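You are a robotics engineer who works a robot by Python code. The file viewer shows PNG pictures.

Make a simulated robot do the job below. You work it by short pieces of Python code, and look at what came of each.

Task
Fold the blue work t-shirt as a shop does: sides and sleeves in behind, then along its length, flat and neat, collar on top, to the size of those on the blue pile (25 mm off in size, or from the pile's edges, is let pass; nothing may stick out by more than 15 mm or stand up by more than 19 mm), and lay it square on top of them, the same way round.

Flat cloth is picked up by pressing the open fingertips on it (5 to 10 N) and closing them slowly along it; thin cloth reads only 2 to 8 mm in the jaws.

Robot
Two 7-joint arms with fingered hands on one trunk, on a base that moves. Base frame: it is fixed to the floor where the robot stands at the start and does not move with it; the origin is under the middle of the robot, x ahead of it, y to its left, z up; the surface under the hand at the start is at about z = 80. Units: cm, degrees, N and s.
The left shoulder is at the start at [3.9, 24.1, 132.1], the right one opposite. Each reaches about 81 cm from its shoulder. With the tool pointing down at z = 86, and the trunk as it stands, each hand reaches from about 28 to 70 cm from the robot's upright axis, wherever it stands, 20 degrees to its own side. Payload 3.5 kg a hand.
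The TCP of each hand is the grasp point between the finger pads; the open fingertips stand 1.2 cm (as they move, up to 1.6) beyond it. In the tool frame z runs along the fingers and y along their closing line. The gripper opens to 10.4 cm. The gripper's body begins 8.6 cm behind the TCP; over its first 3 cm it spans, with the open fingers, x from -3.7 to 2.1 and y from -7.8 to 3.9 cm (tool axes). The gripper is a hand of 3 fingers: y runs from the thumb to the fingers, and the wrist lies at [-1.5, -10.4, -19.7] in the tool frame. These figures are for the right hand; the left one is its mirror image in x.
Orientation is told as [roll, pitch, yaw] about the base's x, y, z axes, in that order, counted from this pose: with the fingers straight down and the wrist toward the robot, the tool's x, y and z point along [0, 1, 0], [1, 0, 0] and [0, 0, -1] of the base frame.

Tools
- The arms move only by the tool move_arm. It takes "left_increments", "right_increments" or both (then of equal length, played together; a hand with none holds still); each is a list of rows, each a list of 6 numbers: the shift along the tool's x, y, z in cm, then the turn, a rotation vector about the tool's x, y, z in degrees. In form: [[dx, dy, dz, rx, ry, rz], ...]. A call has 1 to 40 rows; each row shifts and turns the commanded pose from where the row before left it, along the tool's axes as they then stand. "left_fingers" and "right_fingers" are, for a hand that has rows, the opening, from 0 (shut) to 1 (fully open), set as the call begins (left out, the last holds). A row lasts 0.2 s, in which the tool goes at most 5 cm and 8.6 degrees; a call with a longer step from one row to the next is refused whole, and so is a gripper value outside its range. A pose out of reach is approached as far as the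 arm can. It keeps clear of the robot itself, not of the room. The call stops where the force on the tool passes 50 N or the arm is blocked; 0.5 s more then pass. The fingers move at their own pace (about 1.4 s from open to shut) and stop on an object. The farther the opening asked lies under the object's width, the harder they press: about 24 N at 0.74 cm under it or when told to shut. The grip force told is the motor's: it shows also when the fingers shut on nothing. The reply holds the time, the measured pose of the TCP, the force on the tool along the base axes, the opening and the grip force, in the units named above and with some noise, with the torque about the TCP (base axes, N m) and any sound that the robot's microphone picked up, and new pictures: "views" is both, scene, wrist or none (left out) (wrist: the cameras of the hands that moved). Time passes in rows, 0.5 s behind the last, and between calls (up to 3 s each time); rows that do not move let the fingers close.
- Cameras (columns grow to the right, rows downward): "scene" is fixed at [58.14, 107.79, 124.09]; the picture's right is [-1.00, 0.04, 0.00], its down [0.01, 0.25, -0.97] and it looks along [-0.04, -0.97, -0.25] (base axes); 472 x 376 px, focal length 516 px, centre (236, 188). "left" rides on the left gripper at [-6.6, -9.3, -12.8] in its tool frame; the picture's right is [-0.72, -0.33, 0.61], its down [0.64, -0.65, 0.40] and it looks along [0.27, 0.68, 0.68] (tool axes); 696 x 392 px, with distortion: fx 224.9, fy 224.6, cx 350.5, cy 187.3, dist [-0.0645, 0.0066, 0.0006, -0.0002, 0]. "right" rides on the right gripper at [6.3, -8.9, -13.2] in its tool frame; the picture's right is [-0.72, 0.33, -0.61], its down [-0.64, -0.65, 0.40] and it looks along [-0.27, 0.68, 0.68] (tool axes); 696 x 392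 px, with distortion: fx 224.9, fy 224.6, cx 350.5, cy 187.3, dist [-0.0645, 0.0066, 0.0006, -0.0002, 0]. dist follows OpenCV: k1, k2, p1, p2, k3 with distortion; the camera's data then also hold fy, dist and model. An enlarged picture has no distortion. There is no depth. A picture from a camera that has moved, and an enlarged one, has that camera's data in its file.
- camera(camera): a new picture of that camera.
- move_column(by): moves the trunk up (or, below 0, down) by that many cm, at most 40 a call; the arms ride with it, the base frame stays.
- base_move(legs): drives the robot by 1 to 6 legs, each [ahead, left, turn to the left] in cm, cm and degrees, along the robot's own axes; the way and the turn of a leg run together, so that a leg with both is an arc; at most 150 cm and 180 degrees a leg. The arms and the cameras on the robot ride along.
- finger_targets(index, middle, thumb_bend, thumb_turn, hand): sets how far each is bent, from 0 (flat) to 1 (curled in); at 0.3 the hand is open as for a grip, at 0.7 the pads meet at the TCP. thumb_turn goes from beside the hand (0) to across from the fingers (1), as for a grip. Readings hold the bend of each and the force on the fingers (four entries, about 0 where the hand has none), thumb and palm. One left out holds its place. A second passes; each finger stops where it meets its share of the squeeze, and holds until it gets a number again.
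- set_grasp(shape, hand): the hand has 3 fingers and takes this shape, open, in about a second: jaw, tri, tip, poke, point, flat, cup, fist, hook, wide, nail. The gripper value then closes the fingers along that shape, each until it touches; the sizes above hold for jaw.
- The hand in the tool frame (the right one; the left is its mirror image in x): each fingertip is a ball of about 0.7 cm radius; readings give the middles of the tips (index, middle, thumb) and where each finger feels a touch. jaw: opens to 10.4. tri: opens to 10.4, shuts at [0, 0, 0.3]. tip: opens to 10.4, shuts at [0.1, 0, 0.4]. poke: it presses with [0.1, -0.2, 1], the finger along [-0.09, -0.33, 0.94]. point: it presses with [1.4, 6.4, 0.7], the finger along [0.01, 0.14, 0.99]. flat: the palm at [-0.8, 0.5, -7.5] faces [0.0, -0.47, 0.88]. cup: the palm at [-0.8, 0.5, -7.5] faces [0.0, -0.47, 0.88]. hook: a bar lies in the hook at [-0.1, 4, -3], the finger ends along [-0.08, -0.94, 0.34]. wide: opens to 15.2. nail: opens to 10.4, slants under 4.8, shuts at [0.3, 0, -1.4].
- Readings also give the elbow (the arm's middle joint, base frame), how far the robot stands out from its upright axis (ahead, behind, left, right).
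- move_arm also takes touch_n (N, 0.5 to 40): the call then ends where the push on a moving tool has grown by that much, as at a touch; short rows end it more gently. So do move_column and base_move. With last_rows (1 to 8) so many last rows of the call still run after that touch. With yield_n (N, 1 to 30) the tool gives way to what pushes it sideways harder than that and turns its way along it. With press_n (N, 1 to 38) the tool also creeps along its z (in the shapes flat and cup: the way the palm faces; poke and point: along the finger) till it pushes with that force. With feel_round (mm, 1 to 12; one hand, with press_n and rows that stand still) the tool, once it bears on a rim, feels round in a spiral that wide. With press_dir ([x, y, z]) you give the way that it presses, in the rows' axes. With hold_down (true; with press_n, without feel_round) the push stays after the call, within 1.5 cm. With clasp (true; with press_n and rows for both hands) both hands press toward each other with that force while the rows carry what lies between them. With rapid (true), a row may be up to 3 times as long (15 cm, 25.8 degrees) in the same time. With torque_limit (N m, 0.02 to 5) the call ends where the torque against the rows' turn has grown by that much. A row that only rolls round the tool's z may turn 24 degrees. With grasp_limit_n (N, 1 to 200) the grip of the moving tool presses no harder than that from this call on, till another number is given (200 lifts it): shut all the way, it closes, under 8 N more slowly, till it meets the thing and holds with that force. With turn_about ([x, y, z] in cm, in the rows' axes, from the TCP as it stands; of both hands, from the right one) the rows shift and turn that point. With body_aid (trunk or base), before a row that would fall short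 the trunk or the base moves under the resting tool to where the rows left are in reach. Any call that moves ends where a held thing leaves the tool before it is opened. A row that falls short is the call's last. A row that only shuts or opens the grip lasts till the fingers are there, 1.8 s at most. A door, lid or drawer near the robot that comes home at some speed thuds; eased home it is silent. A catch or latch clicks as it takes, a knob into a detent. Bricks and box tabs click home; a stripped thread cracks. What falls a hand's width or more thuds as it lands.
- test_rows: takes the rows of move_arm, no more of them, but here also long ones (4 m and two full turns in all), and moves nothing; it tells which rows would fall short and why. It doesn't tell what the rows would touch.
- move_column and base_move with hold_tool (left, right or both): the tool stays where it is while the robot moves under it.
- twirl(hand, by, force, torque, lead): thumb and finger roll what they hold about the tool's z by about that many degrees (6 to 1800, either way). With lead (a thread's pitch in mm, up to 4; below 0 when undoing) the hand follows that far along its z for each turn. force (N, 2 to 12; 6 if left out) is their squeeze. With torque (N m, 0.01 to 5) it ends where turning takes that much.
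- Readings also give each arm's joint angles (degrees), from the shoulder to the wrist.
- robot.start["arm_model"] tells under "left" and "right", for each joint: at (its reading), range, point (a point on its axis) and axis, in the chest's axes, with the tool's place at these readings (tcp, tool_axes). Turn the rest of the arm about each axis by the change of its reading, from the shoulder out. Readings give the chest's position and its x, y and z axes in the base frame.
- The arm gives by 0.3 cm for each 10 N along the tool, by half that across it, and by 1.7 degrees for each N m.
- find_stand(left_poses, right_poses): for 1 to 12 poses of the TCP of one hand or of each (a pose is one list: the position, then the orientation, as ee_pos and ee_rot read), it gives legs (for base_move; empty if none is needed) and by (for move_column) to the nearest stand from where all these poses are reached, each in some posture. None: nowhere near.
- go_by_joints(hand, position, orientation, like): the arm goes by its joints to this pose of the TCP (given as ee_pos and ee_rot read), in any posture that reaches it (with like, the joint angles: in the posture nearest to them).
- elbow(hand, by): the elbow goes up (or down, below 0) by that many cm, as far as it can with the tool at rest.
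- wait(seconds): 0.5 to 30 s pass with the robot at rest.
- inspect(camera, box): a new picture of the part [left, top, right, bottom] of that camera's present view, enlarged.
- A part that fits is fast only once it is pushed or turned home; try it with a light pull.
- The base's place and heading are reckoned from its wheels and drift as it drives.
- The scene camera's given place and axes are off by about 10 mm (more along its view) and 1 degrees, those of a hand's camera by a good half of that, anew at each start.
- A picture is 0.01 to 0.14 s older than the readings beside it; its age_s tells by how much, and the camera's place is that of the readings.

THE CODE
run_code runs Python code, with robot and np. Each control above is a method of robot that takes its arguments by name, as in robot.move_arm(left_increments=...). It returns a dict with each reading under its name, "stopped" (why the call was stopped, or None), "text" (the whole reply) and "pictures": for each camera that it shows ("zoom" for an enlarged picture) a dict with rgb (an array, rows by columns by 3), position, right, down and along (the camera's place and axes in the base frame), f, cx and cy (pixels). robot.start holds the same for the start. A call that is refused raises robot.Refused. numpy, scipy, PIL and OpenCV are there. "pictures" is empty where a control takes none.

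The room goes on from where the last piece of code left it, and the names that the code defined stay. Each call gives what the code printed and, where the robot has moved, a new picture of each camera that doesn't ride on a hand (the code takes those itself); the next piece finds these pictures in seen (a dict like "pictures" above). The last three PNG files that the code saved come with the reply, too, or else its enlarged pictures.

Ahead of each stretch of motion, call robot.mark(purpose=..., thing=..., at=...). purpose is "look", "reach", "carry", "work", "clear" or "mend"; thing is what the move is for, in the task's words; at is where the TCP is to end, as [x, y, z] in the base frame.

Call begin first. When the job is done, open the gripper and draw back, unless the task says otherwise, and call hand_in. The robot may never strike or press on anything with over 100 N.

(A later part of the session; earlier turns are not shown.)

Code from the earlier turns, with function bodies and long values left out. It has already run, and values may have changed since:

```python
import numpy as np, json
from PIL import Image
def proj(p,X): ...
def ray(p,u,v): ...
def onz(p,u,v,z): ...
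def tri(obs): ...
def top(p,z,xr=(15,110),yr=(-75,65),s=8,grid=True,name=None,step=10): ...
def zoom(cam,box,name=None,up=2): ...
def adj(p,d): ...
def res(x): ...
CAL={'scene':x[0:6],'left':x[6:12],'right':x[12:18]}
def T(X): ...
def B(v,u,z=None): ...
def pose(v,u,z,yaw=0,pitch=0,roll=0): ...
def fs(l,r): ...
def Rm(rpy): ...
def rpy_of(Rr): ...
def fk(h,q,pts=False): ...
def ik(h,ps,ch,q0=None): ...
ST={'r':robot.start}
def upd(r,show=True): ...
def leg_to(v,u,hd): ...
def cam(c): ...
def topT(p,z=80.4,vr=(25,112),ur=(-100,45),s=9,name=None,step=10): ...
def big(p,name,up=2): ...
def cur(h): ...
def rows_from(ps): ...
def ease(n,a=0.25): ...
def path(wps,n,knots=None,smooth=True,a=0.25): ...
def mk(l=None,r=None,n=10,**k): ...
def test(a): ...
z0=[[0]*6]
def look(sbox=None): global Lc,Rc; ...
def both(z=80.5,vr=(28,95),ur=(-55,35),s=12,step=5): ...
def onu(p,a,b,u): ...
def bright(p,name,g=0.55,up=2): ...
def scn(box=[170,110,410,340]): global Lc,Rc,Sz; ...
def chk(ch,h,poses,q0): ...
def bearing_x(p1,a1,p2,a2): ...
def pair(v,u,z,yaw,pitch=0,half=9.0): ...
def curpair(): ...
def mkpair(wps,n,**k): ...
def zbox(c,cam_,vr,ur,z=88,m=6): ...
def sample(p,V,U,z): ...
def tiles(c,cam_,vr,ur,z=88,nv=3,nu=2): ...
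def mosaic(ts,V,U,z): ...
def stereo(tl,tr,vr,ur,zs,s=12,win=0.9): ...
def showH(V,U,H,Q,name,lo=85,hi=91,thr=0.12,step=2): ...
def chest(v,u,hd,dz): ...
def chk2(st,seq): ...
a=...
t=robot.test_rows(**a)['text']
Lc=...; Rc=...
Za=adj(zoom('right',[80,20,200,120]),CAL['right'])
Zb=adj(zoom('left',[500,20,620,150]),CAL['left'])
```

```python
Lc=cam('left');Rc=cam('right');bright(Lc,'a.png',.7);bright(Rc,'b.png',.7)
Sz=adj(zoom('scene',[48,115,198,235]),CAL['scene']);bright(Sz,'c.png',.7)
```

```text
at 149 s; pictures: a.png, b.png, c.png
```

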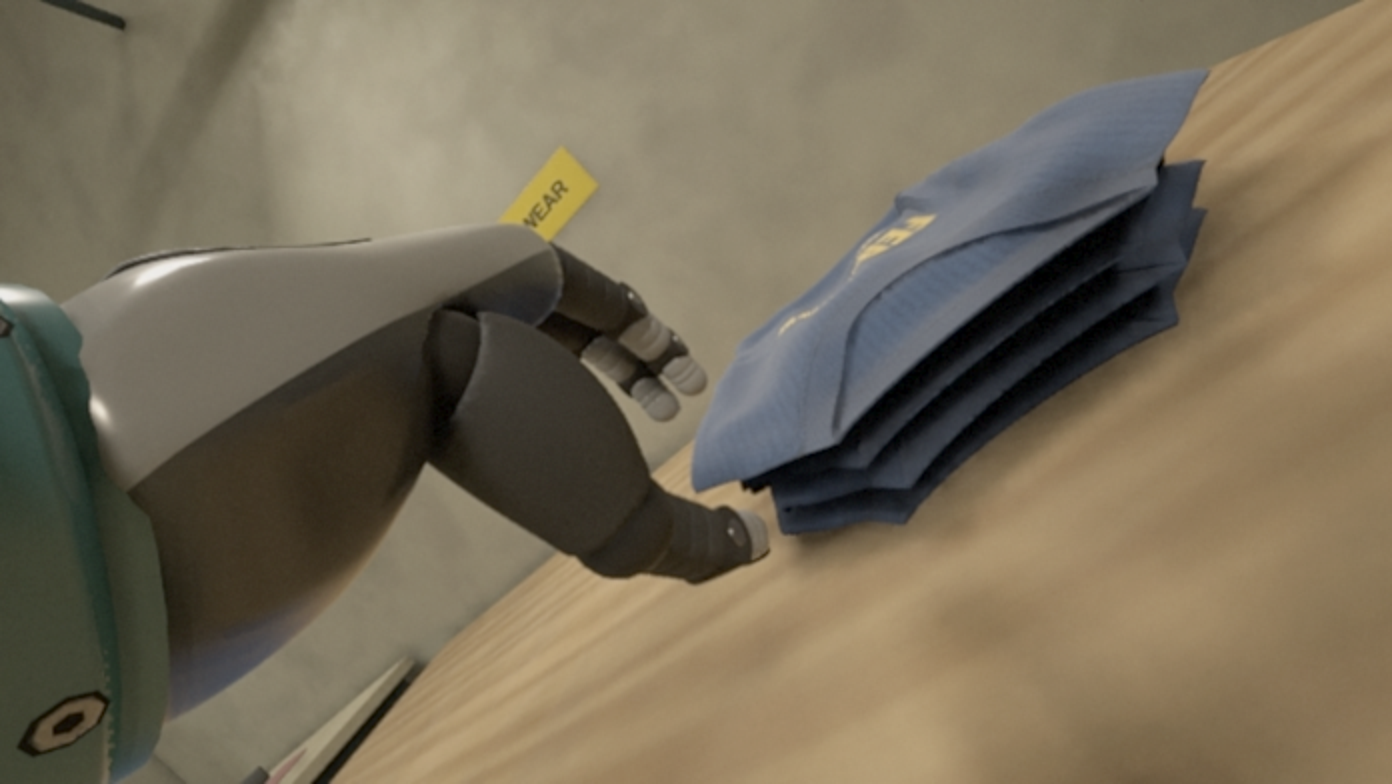

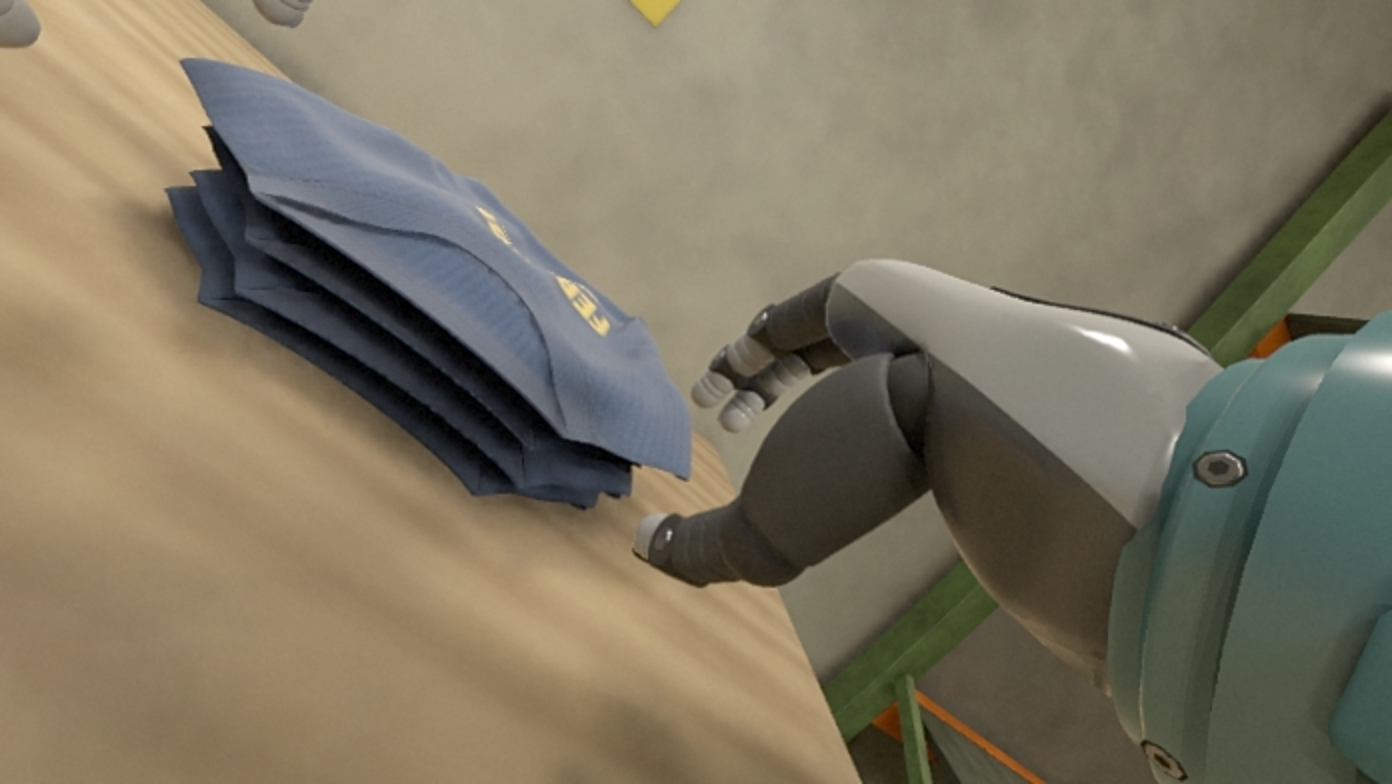

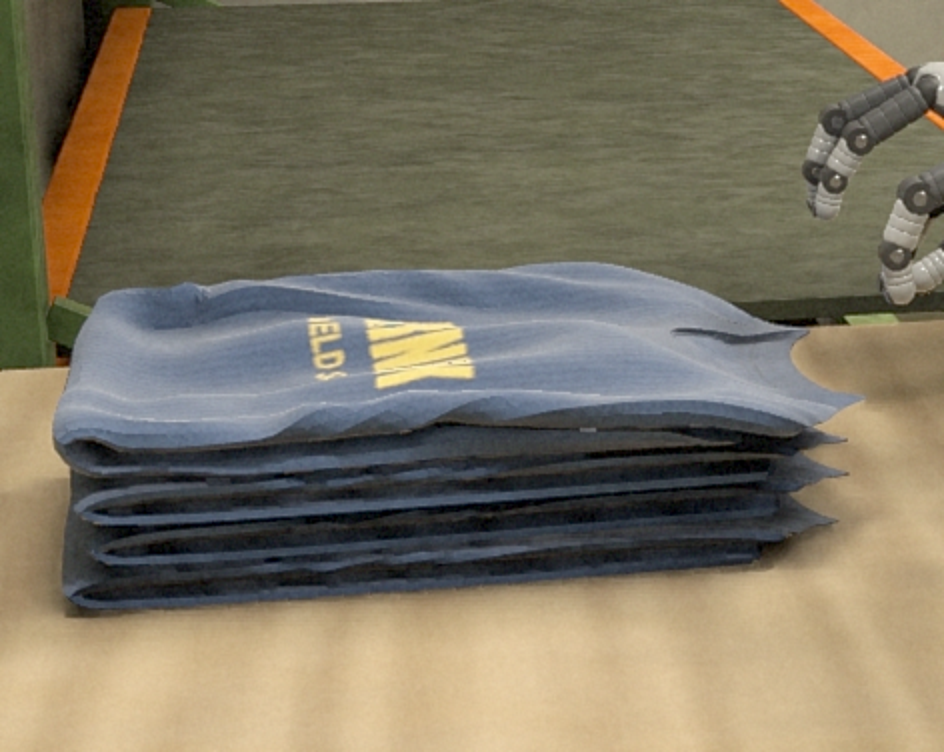

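```python
zl=adj(zoom('left',[320,200,420,280]),CAL['left']);zr=adj(zoom('right',[270,190,370,270]),CAL['right'])
zl2=adj(zoom('left',[530,20,630,120]),CAL['left']);zr2=adj(zoom('right',[70,15,170,115]),CAL['right'])
def br(p,g=.6): return Image.fromarray((255*(p['rgb']/255.)**g).astype(np.uint8))
ims=[br(z) for z in (zl,zr,zr2,zl2)]
print([i.size for i in ims])
W=Image.new('RGB',(1400,1200))
for k,i in enumerate(ims):
    i.thumbnail((700,600)); W.paste(i.resize((int(i.width*600/i.height) if i.width*600/i.height<=700 else 700,600 if i.width*600/i.height<=700 else int(i.height*700/i.width))),((k%2)*700,(k//2)*600))
W.save('a.png')
r=ST['r'];print([k for k in r.keys()]); print(r['text'][:3000])
```

```text
[(696, 390), (696, 390), (696, 390), (696, 390)]
['stopped', 'text', 't', 'left_ee_pos', 'left_ee_rot', 'left_ft_force', 'left_moment', 'left_grip_width', 'left_gripper_force', 'left_shape', 'left_bend', 'left_finger forces', 'left_fingertips', 'left_joint angles', 'left_elbow', 'right_ee_pos', 'right_ee_rot', 'right_ft_force', 'right_moment', 'right_grip_width', 'right_gripper_force', 'right_shape', 'right_bend', 'right_finger forces', 'right_fingertips', 'right_joint angles', 'right_elbow', "left joints allow a turn about the tool's z of", "right joints allow a turn about the tool's z of", 'trunk travel left (down, up)', 'robot x, y, heading', 'stands out', 'chest position', 'chest axes', 'pictures']
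t: 148.6
left_ee_pos: [64.45, -43.57, 90.54]
left_ee_rot: [0.2, -39.8, 13.2]
left_ft_force: [0.8, 0.8, -0.8]
left_moment: [0.01, -0.06, -0.17]
left_grip_width: 5.14
left_gripper_force: 0.0
left_shape: jaw
left_bend: [0.5, 0.5, 0.5, 1.0]
left_finger forces: [0.1, 0.0, 0.1, 0.1, 0.0, 0.1]
left_fingertips: [[-0.64, 3.26, 0.41], [1.08, 3.34, 0.45], [-0.01, -3.44, 0.29]]
left_joint angles: [41.6, 35.3, -71.2, 128.3, -32.0, -83.0, 76.2]
left_elbow: [31.2, -22.2, 95.5]
right_ee_pos: [69.58, -64.99, 90.46]
right_ee_rot: [-0.1, -39.8, 13.7]
right_ft_force: [0.7, -1.3, 1.6]
right_moment: [-0.01, 0.22, 0.24]
right_grip_width: 5.14
right_gripper_force: 0.0
right_shape: jaw
right_bend: [0.5, 0.5, 0.5, 1.0]
right_finger forces: [0.1, 0.0, 0.1, 0.0, 0.1, 0.1]
right_fingertips: [[0.57, 3.28, 0.37], [-1.08, 3.26, 0.37], [-0.07, -3.44, 0.29]]
right_joint angles: [66.9, 38.1, -98.3, 128.5, -23.9, -92.6, 95.8]
right_elbow: [55.9, -98.3, 103.1]
left joints allow a turn about the tool's z of: [320.0, -90.0]
right joints allow a turn about the tool's z of: [90.0, -110.0]
trunk travel left (down, up): [-26.8, 48.6]
robot x, y, heading: [18.8, -65.78, 13.4]
stands out: [54.0, 24.0, 46.0, 47.0]
chest position: [23.87, -64.36, 117.34]
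chest axes: [[0.9611, 0.2286, -0.155], [-0.2314, 0.9728, 0.0], [0.1508, 0.0359, 0.9879]]
at 149 s; pictures: a.png
```

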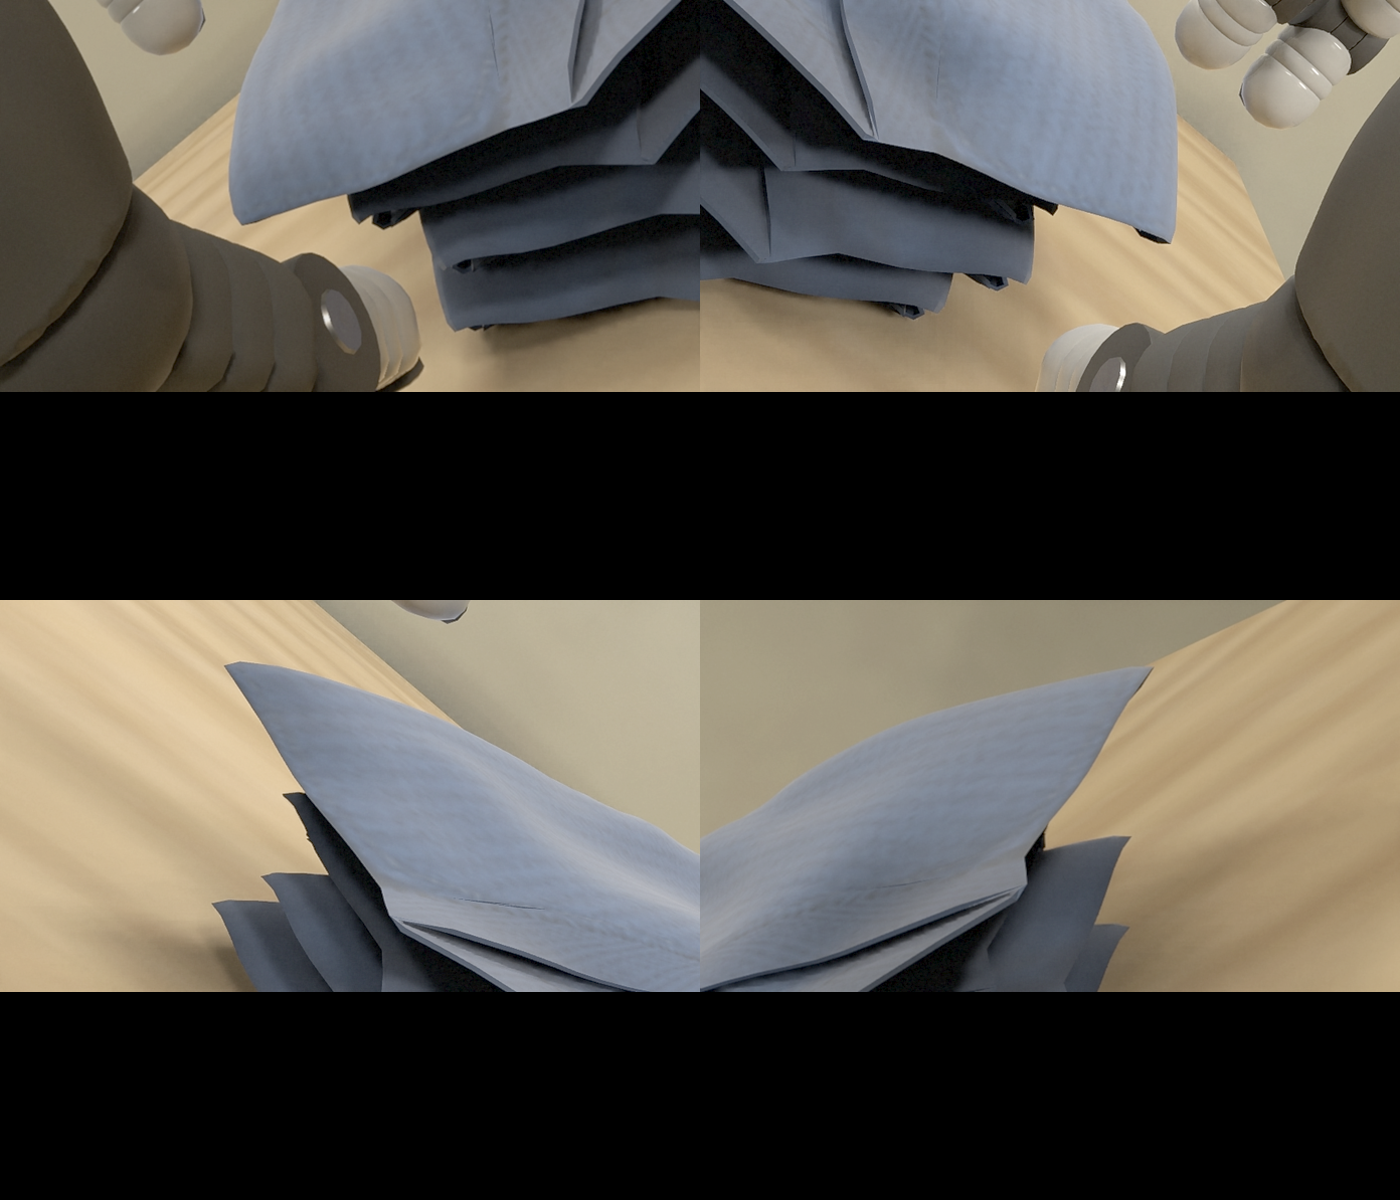

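```python
gl=[pose(58.6,-51.6,87.9,yaw=-28,pitch=-48),pose(62.4,-53.7,87.7,yaw=-28,pitch=-48)]
gr=[pose(58.9,-84.9,87.9,yaw=28,pitch=-48),pose(62.7,-82.8,87.7,yaw=28,pitch=-48)]
aA=mk(gl,gr,10); test(aA)
def tips(h,ps=None):
    ps=cur(h) if ps is None else ps
    return np.array([T(np.array(ps[:3])+Rm(ps[3:])@np.array(t)) for t in ST['r'][h+'_fingertips']]).round(1)
print(tips('left',gl[1]),tips('right',gr[1]))
for pt in (-50,-30):
  print('pitch',pt)
  chk2((3,-68.3,0,-15),[(62.5,-68.3,88,0,-48,14.5),(66,-68.3,102,0,pt,14.5),(68,-68.3,118,0,pt,14.5)])
  for st in [(15,-62,50,15),(15,-62,60,15),(15,-62,70,15)]:
    chk2(st,[(51,-40,150,90,pt,14.5),(51,-25,137,90,pt,14.5),(51,-8,120,90,pt,14.5)])
```

```text
every row is in reach
left fingertips at the last pose, as now bent (base frame): [[75.4, -38.9, 89.9], [75.8, -37.3, 89.9], [71.2, -37.2, 84.9]]
right fingertips at the last pose, as now bent (base frame): [[81.7, -63.9, 89.9], [82.8, -65.1, 89.9], [78.7, -67.3, 85.0]]
[[ 64.3 -55.4  89.8]
 [ 65.2 -54.   89.9]
 [ 60.6 -52.7  84.9]] [[ 64.6 -81.1  89.9]
 [ 65.4 -82.6  89.9]
 [ 60.9 -83.8  84.9]]
pitch -50
   (3, -68.3, 0, -15) left [(0.0, 106, -41, [18, -37, 89]), (0.0, 114, -58, [26, -36, 93]), (0.0, 112, -75, [35, -38, 101])]
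   (3, -68.3, 0, -15) right [(0.0, 106, -42, [18, -100, 89]), (0.0, 114, -58, [26, -101, 93]), (0.0, 112, -75, [36, -99, 101])]
   (15, -62, 50, 15) left [(9.5, 120, -113, [19, -41, 126]), (0.0, 112, -109, [16, -39, 123]), (0.0, 88, -85, [8, -33, 121])]
   (15, -62, 50, 15) right [(0.0, 116, -67, [60, -74, 130]), (0.0, 95, -49, [55, -67, 126]), (1.6, 11, -34, [51, -52, 136])]
   (15, -62, 60, 15) left [(10.8, 120, -113, [16, -40, 126]), (0.0, 105, -108, [14, -39, 125]), (0.0, 77, -83, [7, -34, 123])]
   (15, -62, 60, 15) right [(0.0, 124, -77, [61, -70, 129]), (0.0, 106, -56, [55, -64, 124]), (0.0, 42, -39, [50, -52, 129])]
   (15, -62, 70, 15) left [(11.9, 120, -113, [12, -39, 127]), (0.0, 98, -109, [12, -39, 127]), (0.0, 65, -82, [8, -35, 126])]
   (15, -62, 70, 15) right [(0.0, 129, -91, [61, -63, 127]), (0.0, 115, -67, [53, -60, 122]), (0.0, 62, -43, [48, -51, 124])]
pitch -30
   (3, -68.3, 0, -15) left [(0.0, 106, -41, [18, -37, 89]), (0.0, 110, -80, [31, -38, 96]), (0.0, 100, -94, [39, -40, 107])]
   (3, -68.3, 0, -15) right [(0.0, 106, -42, [18, -100, 89]), (0.0, 110, -80, [31, -99, 96]), (0.0, 100, -94, [39, -95, 106])]
   (15, -62, 50, 15) left [(14.9, 127, -113, [18, -43, 124]), (1.2, 115, -113, [18, -41, 125]), (0.0, 94, -85, [11, -36, 121])]
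   (15, -62, 50, 15) right [(0.0, 108, -87, [63, -72, 137]), (0.0, 90, -66, [59, -65, 132]), (1.6, 11, -31, [51, -51, 139])]
   (15, -62, 60, 15) left [(0.0, 94, -113, [14, -42, 171]), (0.0, 105, -97, [15, -34, 166]), (0.0, 83, -78, [16, -26, 152])]
   (15, -62, 60, 15) right [(0.0, 116, -91, [65, -70, 136]), (0.0, 102, -70, [61, -64, 130]), (0.0, 43, -38, [54, -51, 132])]
   (15, -62, 70, 15) left [(1.4, 94, -105, [10, -45, 171]), (0.0, 98, -91, [13, -37, 165]), (0.0, 70, -75, [14, -29, 150])]
   (15, -62, 70, 15) right [(0.0, 122, -105, [66, -63, 134]), (0.0, 112, -80, [60, -60, 127]), (0.0, 64, -47, [54, -51, 127])]
at 149 s; pictures: scene
```

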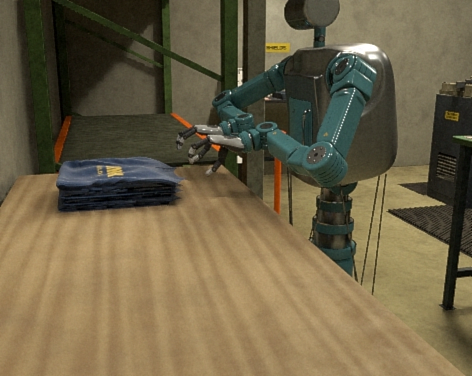

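```python
robot.mark(purpose='mend',thing='blue work t-shirt: take it by its flared shoulder corners',at=gl[1][:3])
r=upd(robot.move_arm(**aA,left_fingers=0.45,right_fingers=0.45,touch_n=6))
print(tips('left'),tips('right'))
Lc=cam('left');Rc=cam('right');bright(Lc,'a.png',.7);bright(Rc,'b.png',.7)
Sz=adj(zoom('scene',[118,125,238,215]),CAL['scene']);bright(Sz,'c.png',.7)
```

```text
t 155.0 stopped None base [18.8, -65.78, 13.4] [  3.  -68.3] chest z 117.4
left [ 62.39 -53.7   87.71] rpy [ -0.2 -48.  -27.7] F [-1.2, 0.7, 0.3] w 4.7 gf 0.1 ff [0.0, 0.0, 0.0, 0.1, 0.4, 0.0] q [46.1, 48.1, -66.3, 100.8, -51.0, -21.9, 108.1]
right [ 62.68 -82.79  87.77] rpy [ -0.1 -48.1  27.6] F [0.2, 0.6, -0.1] w 4.74 gf 0.0 ff [0.0, 0.1, 0.0, 0.0, 0.0, 0.0] q [72.5, 49.7, -101.8, 100.1, -56.5, -36.7, 130.5]
[[ 64.2 -55.3  89.7]
 [ 65.  -53.8  89.7]
 [ 60.8 -52.7  85.1]] [[ 64.5 -81.2  89.8]
 [ 65.3 -82.7  89.9]
 [ 61.  -83.7  85.3]]
at 155 s; pictures: scene, a.png, b.png, c.png
```

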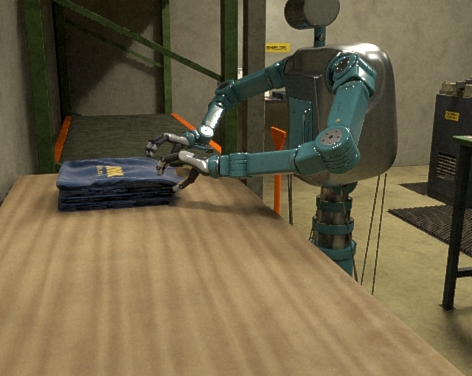

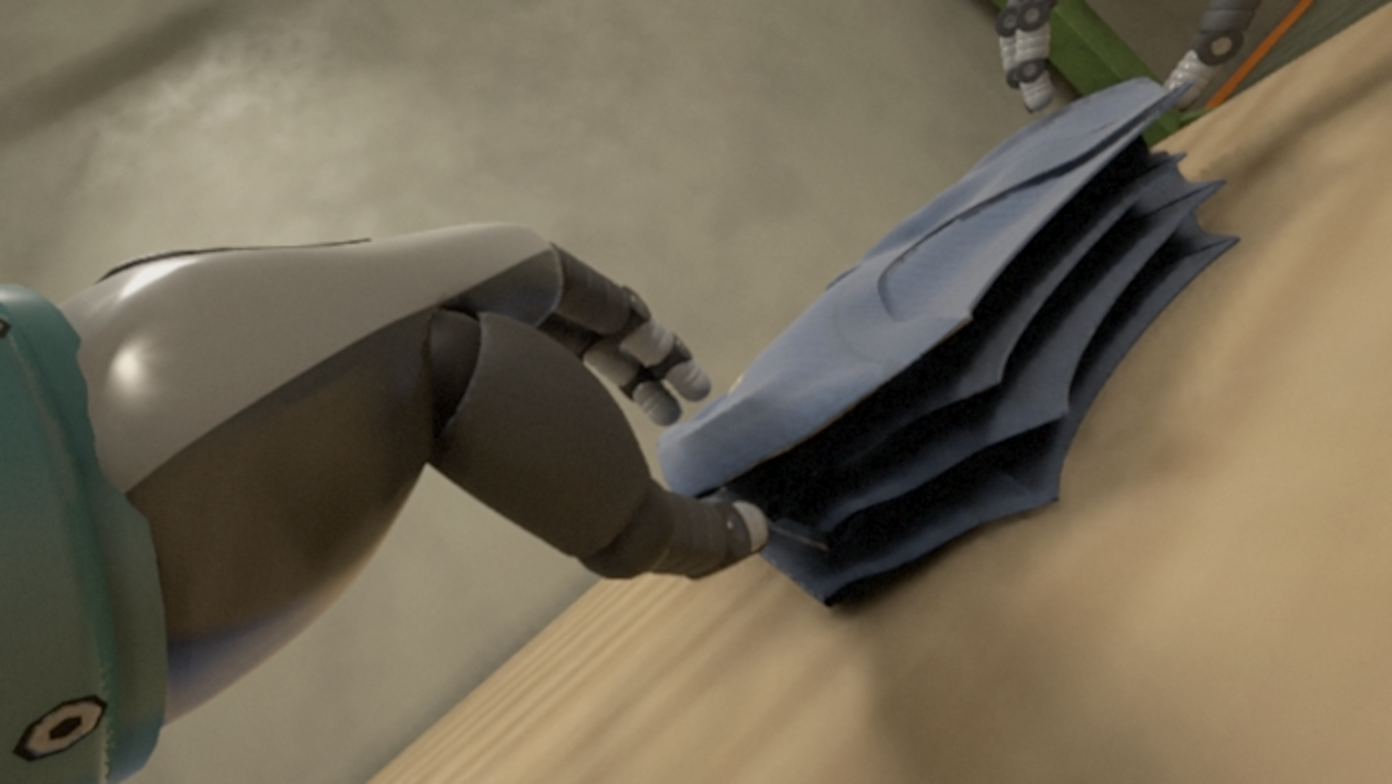

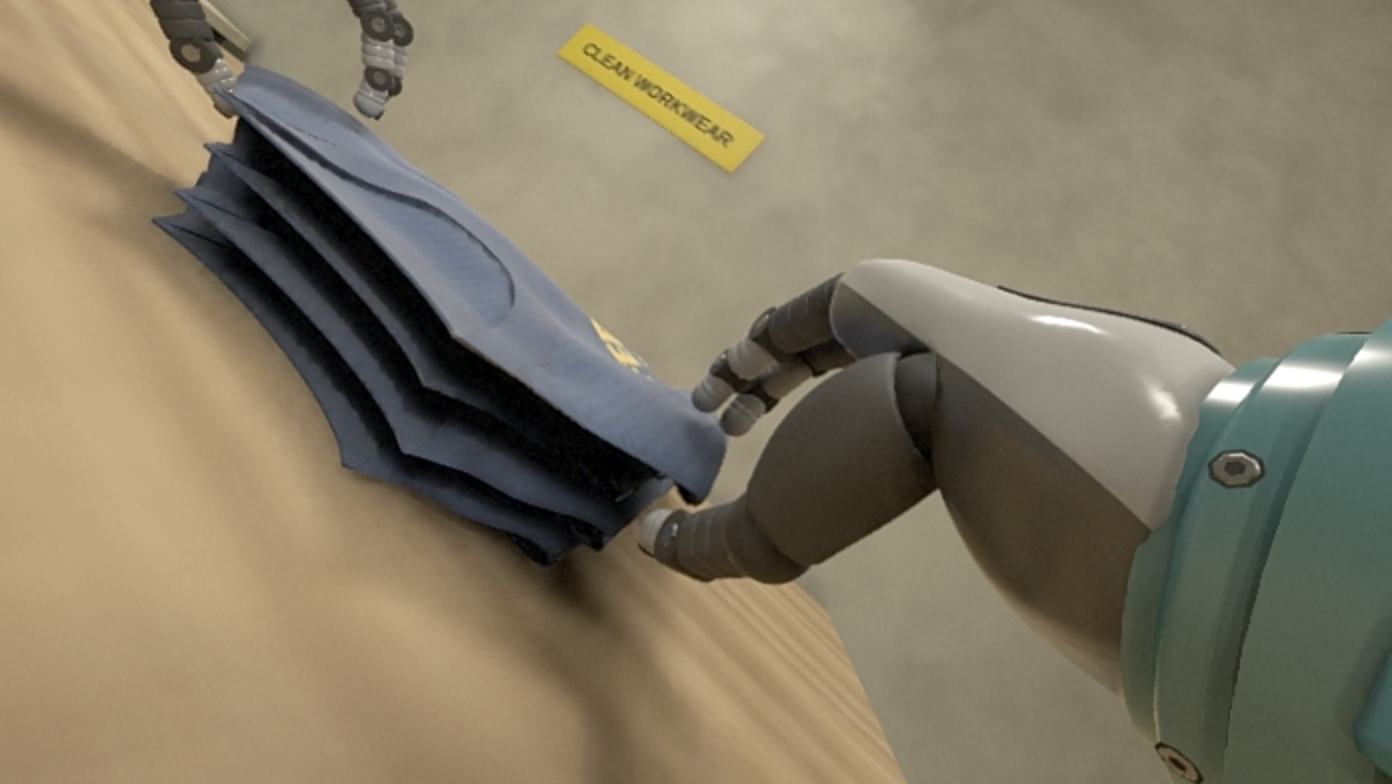

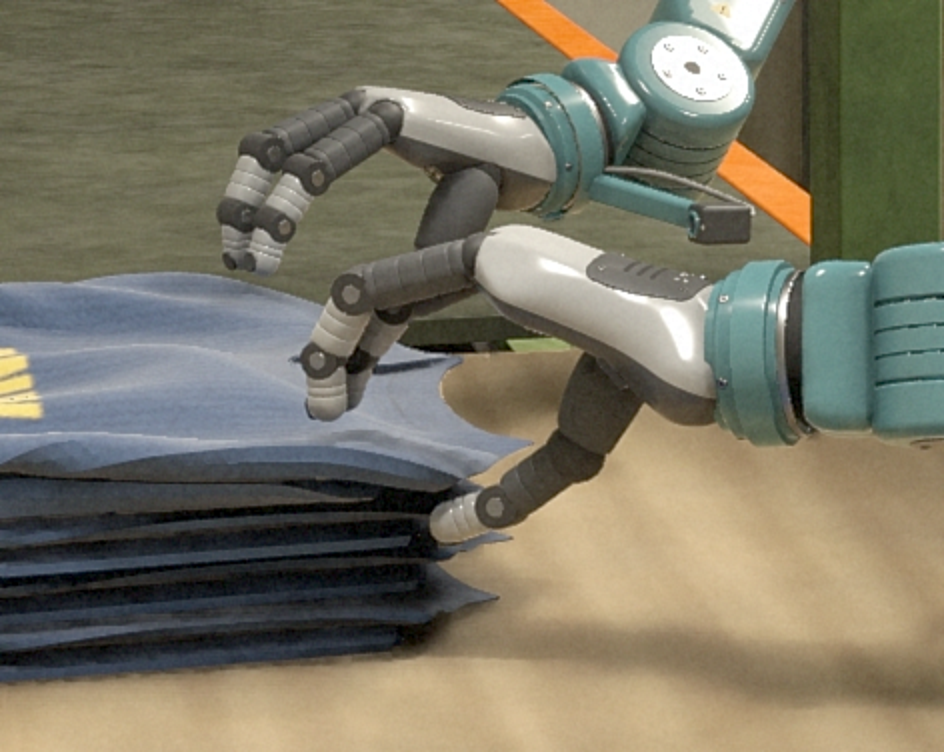

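```python
g2l=[pose(63.2,-53.6,87.8,yaw=-28,pitch=-48),pose(63.3,-53.8,88.3,yaw=-28,pitch=-48)]
g2r=[pose(63.5,-83.0,87.8,yaw=28,pitch=-48),pose(63.6,-82.8,88.3,yaw=28,pitch=-48)]
a=mk(g2l,g2r,4,knots=[0,1,2],a=0.1)
a={k:v+z0*3 for k,v in a.items()}
r=upd(robot.move_arm(**a,left_fingers=0,right_fingers=0,grasp_limit_n=20))
r=upd(robot.move_arm(**mk([pose(65,-53.8,98,yaw=-20,pitch=-48)],[pose(65.2,-82.8,98,yaw=20,pitch=-48)],6)))
Lc=cam('left');Rc=cam('right');bright(Lc,'a.png',.55);bright(Rc,'b.png',.55)
Sz=adj(zoom('scene',[48,95,238,235]),CAL['scene']);bright(Sz,'c.png',.7)
```

```text
t 156.9 stopped None base [18.8, -65.78, 13.4] [  3.  -68.3] chest z 117.38
left [ 63.32 -53.8   88.27] rpy [ -0.2 -48.1 -27.7] F [-0.7, 0.2, 0.1] w 0.0 gf 3.0 ff [0.0, 0.0, 0.0, 0.0, 0.0, 0.0] q [47.9, 47.5, -66.7, 99.7, -49.0, -21.3, 107.0]
right [ 63.61 -82.86  88.27] rpy [  0.  -48.   28.1] F [0.1, 0.4, 0.0] w 0.3 gf 0.1 ff [0.0, 0.0, 0.0, 0.0, 0.0, 0.0] q [73.2, 49.3, -101.0, 98.6, -56.8, -34.6, 131.5]
t 158.9 stopped None base [18.8, -65.78, 13.4] [  3.  -68.3] chest z 117.49
left [ 64.97 -53.84  97.96] rpy [  0.2 -48.  -20.7] F [0.2, -0.5, -0.8] w 0.0 gf 20.3 ff [0.0, 0.0, 0.1, 0.0, 0.0, 0.0] q [66.7, 50.7, -76.5, 111.0, -19.8, -38.2, 89.9]
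right [ 65.18 -82.83  97.93] rpy [  0.1 -47.9  20.1] F [-0.1, 1.2, 0.0] w 0.0 gf 20.2 ff [0.0, 0.1, 0.1, 0.0, 0.0, 0.0] q [88.1, 50.7, -103.4, 110.4, -26.2, -43.5, 110.5]
at 160 s; pictures: scene, a.png, b.png, c.png
```

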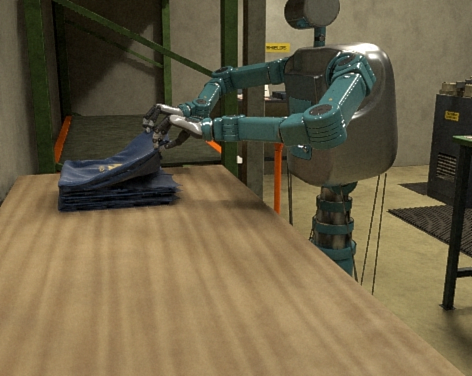

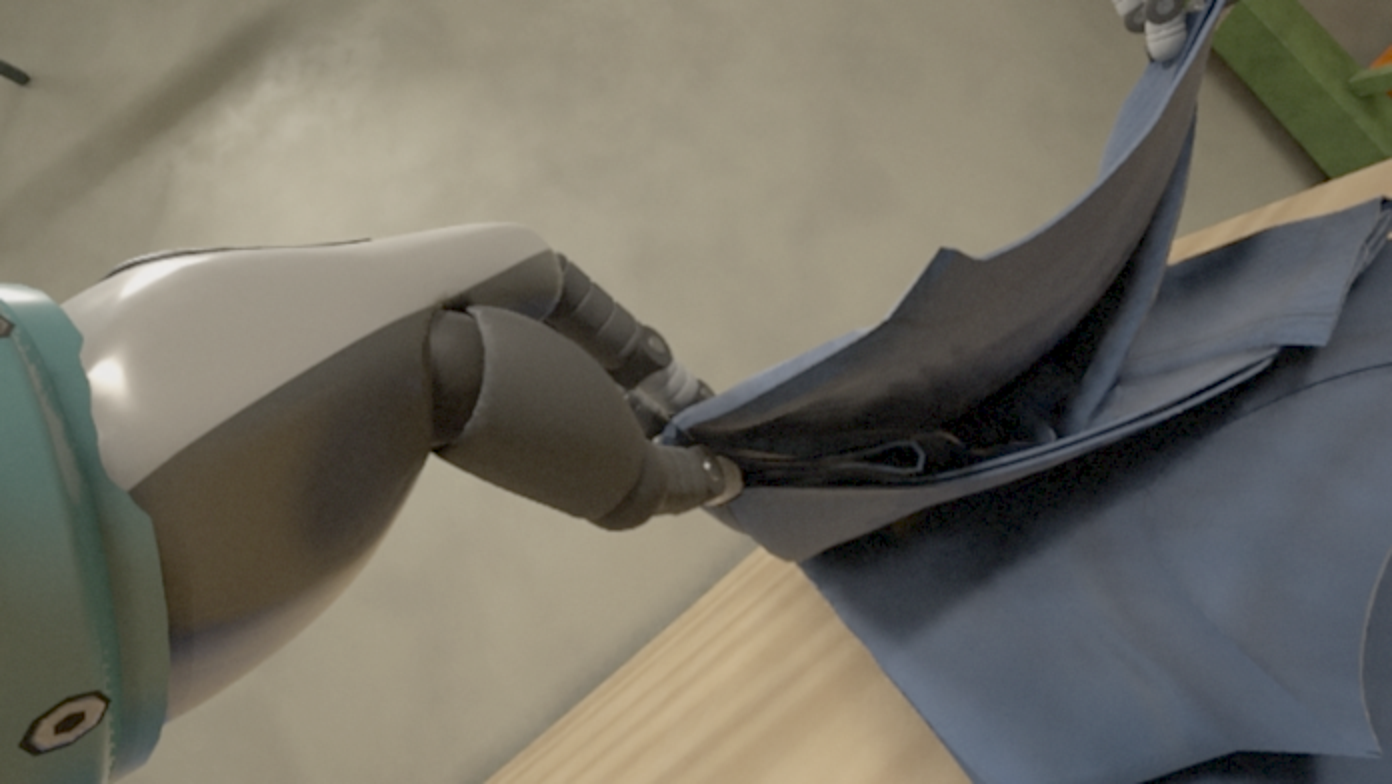

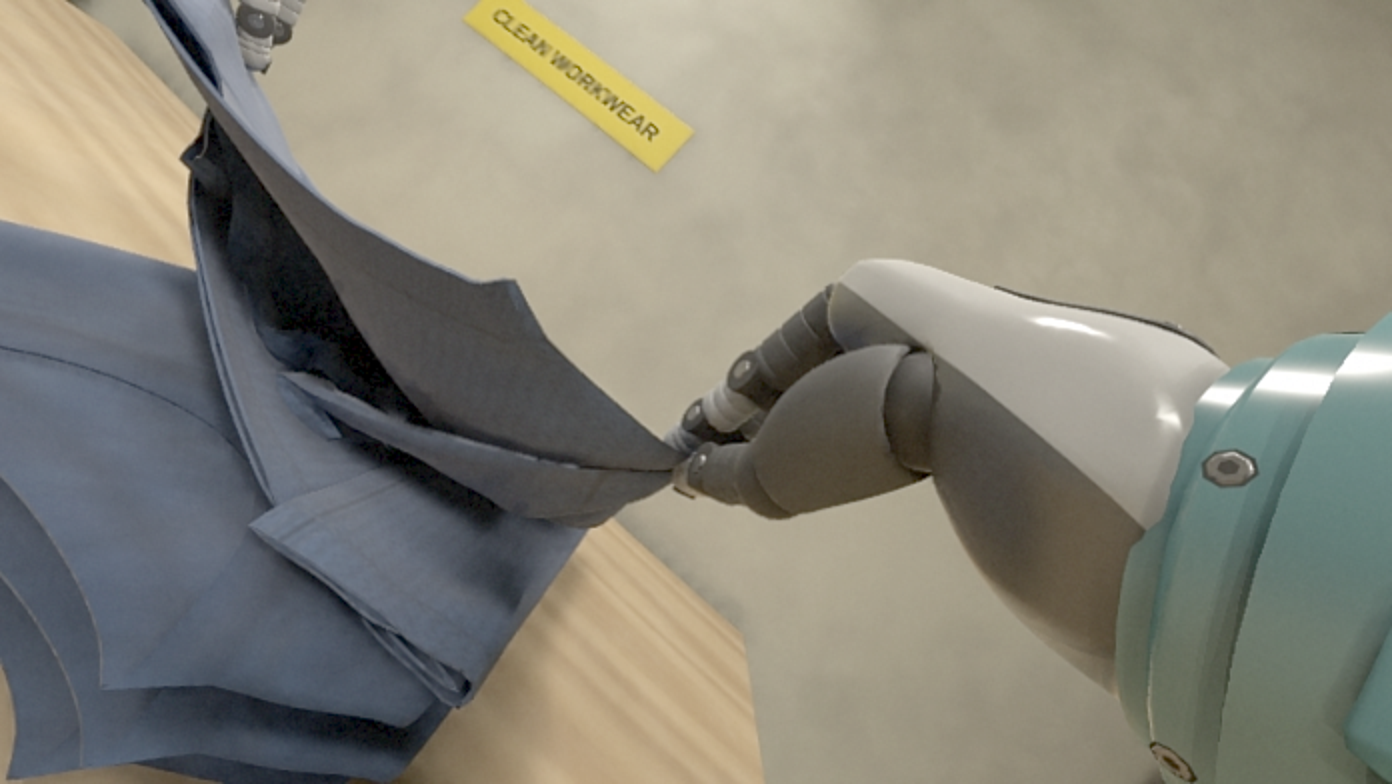

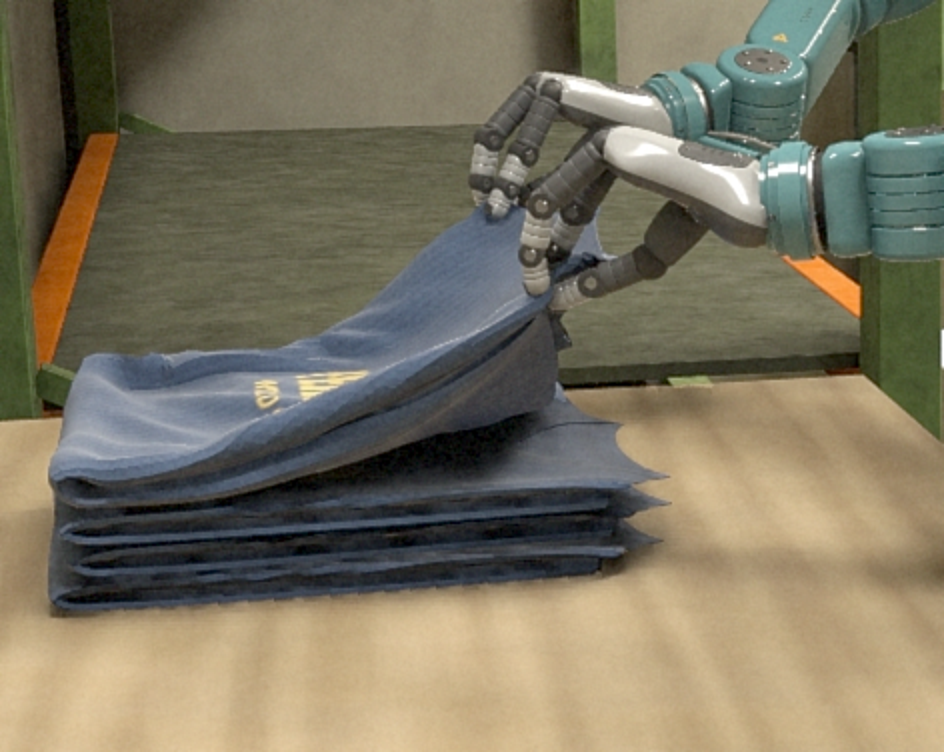

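```python
z1=adj(zoom('right',[40,0,240,160]),CAL['right']);bright(z1,'a.png',.45)
z2=adj(zoom('left',[320,170,560,310]),CAL['left']);bright(z2,'b.png',.45)
z3=adj(zoom('scene',[125,125,190,185]),CAL['scene']);bright(z3,'c.png',.55)
```

```text
at 160 s; pictures: a.png, b.png, c.png
```

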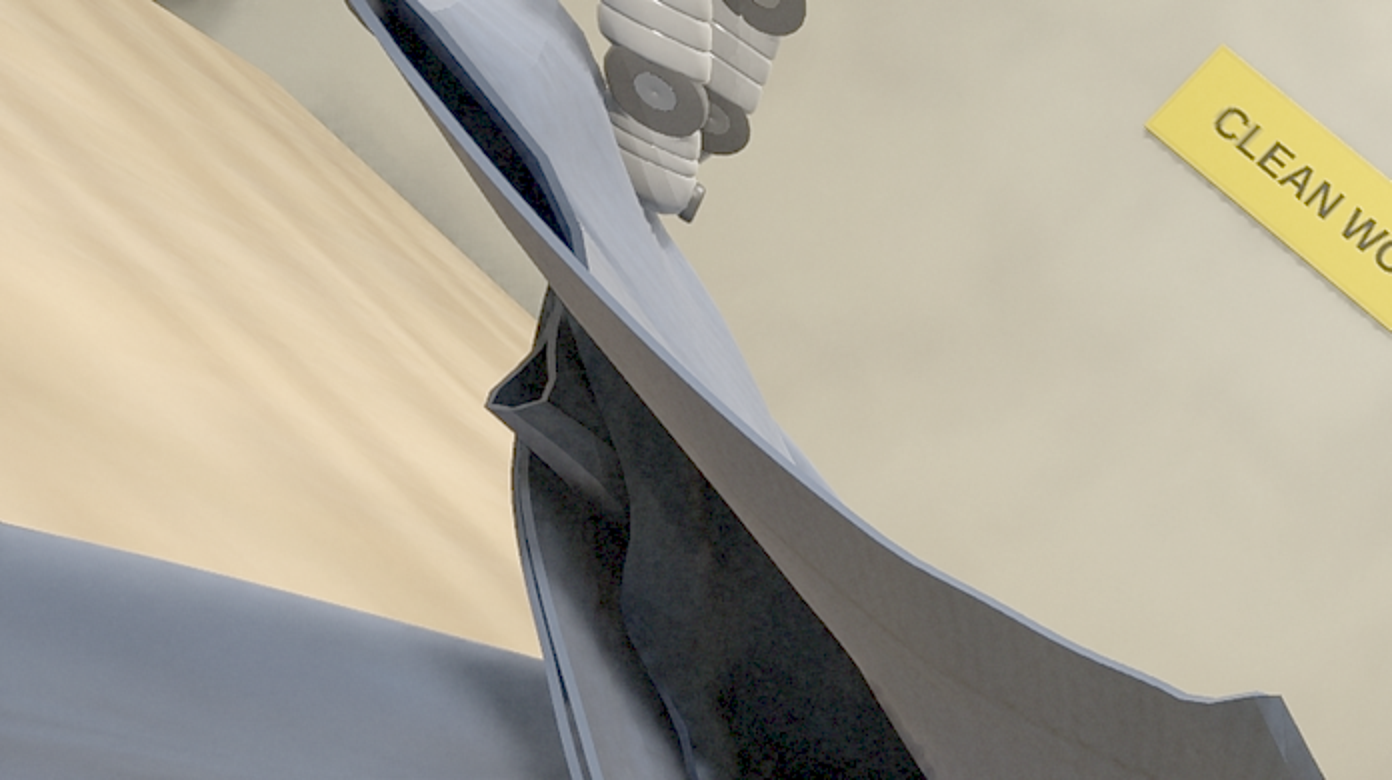

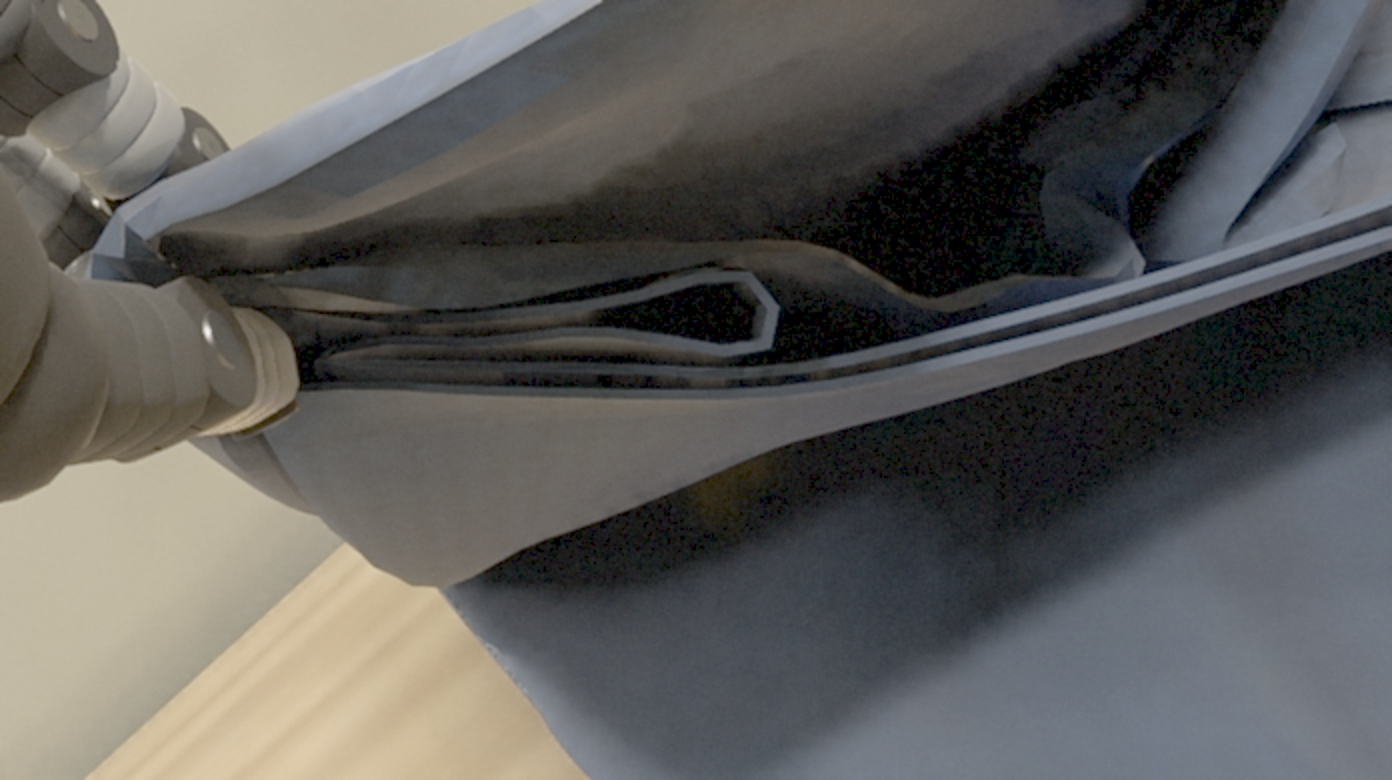

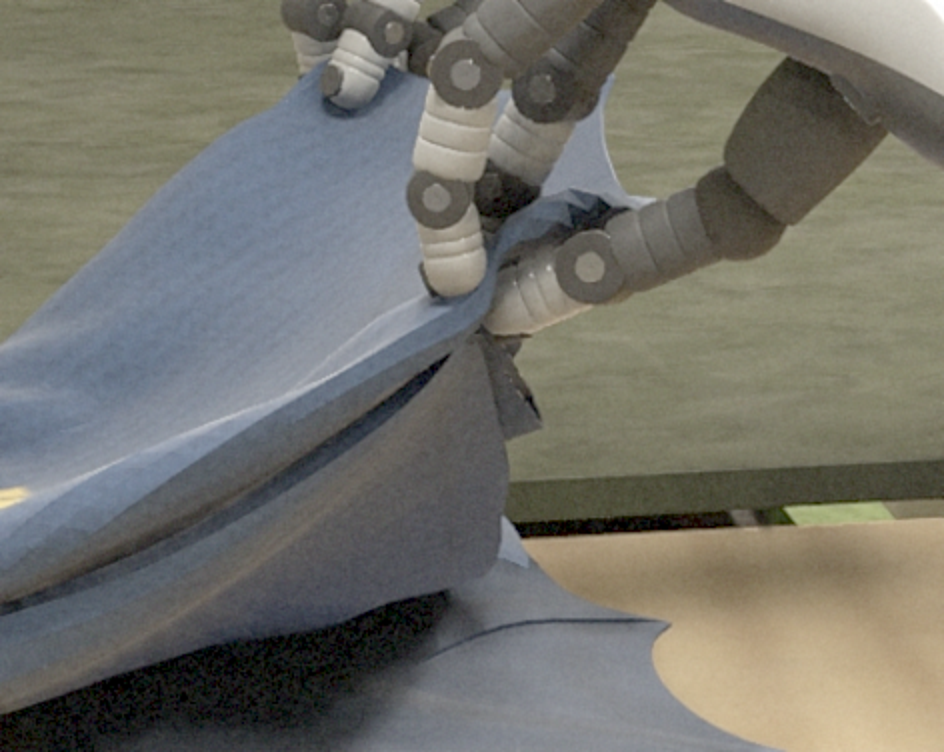

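```python
print('hem right corner',tri([(Lc,1390/2,203/2),(Rc,465/2,700/2)]), 'hem flap',tri([(Lc,1327/2,345/2),(Rc,251/2,527/2)]))
robot.mark(purpose='mend',thing='blue work t-shirt: free the hem corner from the left grip',at=pose(61.8,-53.0,88.0)[:3])
r=upd(robot.move_arm(**mk([pose(63.0,-53.7,88.6,yaw=-24,pitch=-48)],[pose(63.4,-83.0,90.0,yaw=20,pitch=-48)],6)))
a={'left_increments':z0*2+mk([pose(61.8,-53.1,88.0,yaw=-24,pitch=-48)],None,3)['left_increments']}
r=upd(robot.move_arm(**a,left_fingers=0.35))
print(tips('left'))
z1=adj(zoom('right',[40,0,240,160]),CAL['right']);bright(z1,'a.png',.45)
z2=adj(zoom('left',[290,170,490,310]),CAL['left']);bright(z2,'b.png',.45)
z3=adj(zoom('scene',[135,150,200,210]),CAL['scene']);bright(z3,'c.png',.55)
```

```text
hem right corner (array([ 80.52358732, -65.90401414,  86.94603273]), [[-1.3, -0.2], [-0.8, 0.9]]) hem flap (array([ 77.34501852, -57.2214479 ,  86.45970666]), [[-4.0, -1.4], [-3.6, 2.2]])
t 161.2 stopped None base [18.8, -65.78, 13.4] [  3.  -68.3] chest z 117.46
left [ 63.02 -53.71  88.65] rpy [  0.1 -48.1 -23.8] F [-0.2, 0.6, 0.8] w 0.0 gf 20.3 ff [0.0, 0.1, 0.1, 0.1, 0.1, 0.0] q [51.1, 48.1, -72.3, 102.7, -45.0, -30.1, 105.0]
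right [ 63.46 -82.97  90.05] rpy [  0.  -48.   20.1] F [0.4, 0.3, 0.4] w 0.0 gf 20.3 ff [0.0, 0.0, 0.0, 0.0, 0.0, 0.0] q [76.5, 48.4, -103.8, 105.0, -42.0, -46.1, 119.7]
t 163.4 stopped None base [18.8, -65.78, 13.4] [  3.  -68.3] chest z 117.46
left [ 61.79 -53.1   88.06] rpy [  0.1 -48.  -24.2] F [-0.2, 0.1, 0.3] w 3.59 gf 0.1 ff [0.1, 0.0, 0.0, 0.1, 0.0, 0.0] q [48.7, 49.9, -71.4, 104.3, -47.6, -29.7, 106.6]
right [ 63.42 -82.96  90.04] rpy [  0.1 -48.   20.1] F [0.4, 0.2, 0.2] w 0.0 gf 20.0 ff [0.0, 0.0, 0.0, 0.0, 0.1, 0.0] q [76.5, 48.5, -103.9, 105.0, -42.0, -46.1, 119.6]
[[ 63.3 -54.5  89.7]
 [ 64.  -52.9  89.8]
 [ 60.3 -52.5  85.8]]
at 164 s; pictures: scene, a.png, b.png, c.png
```

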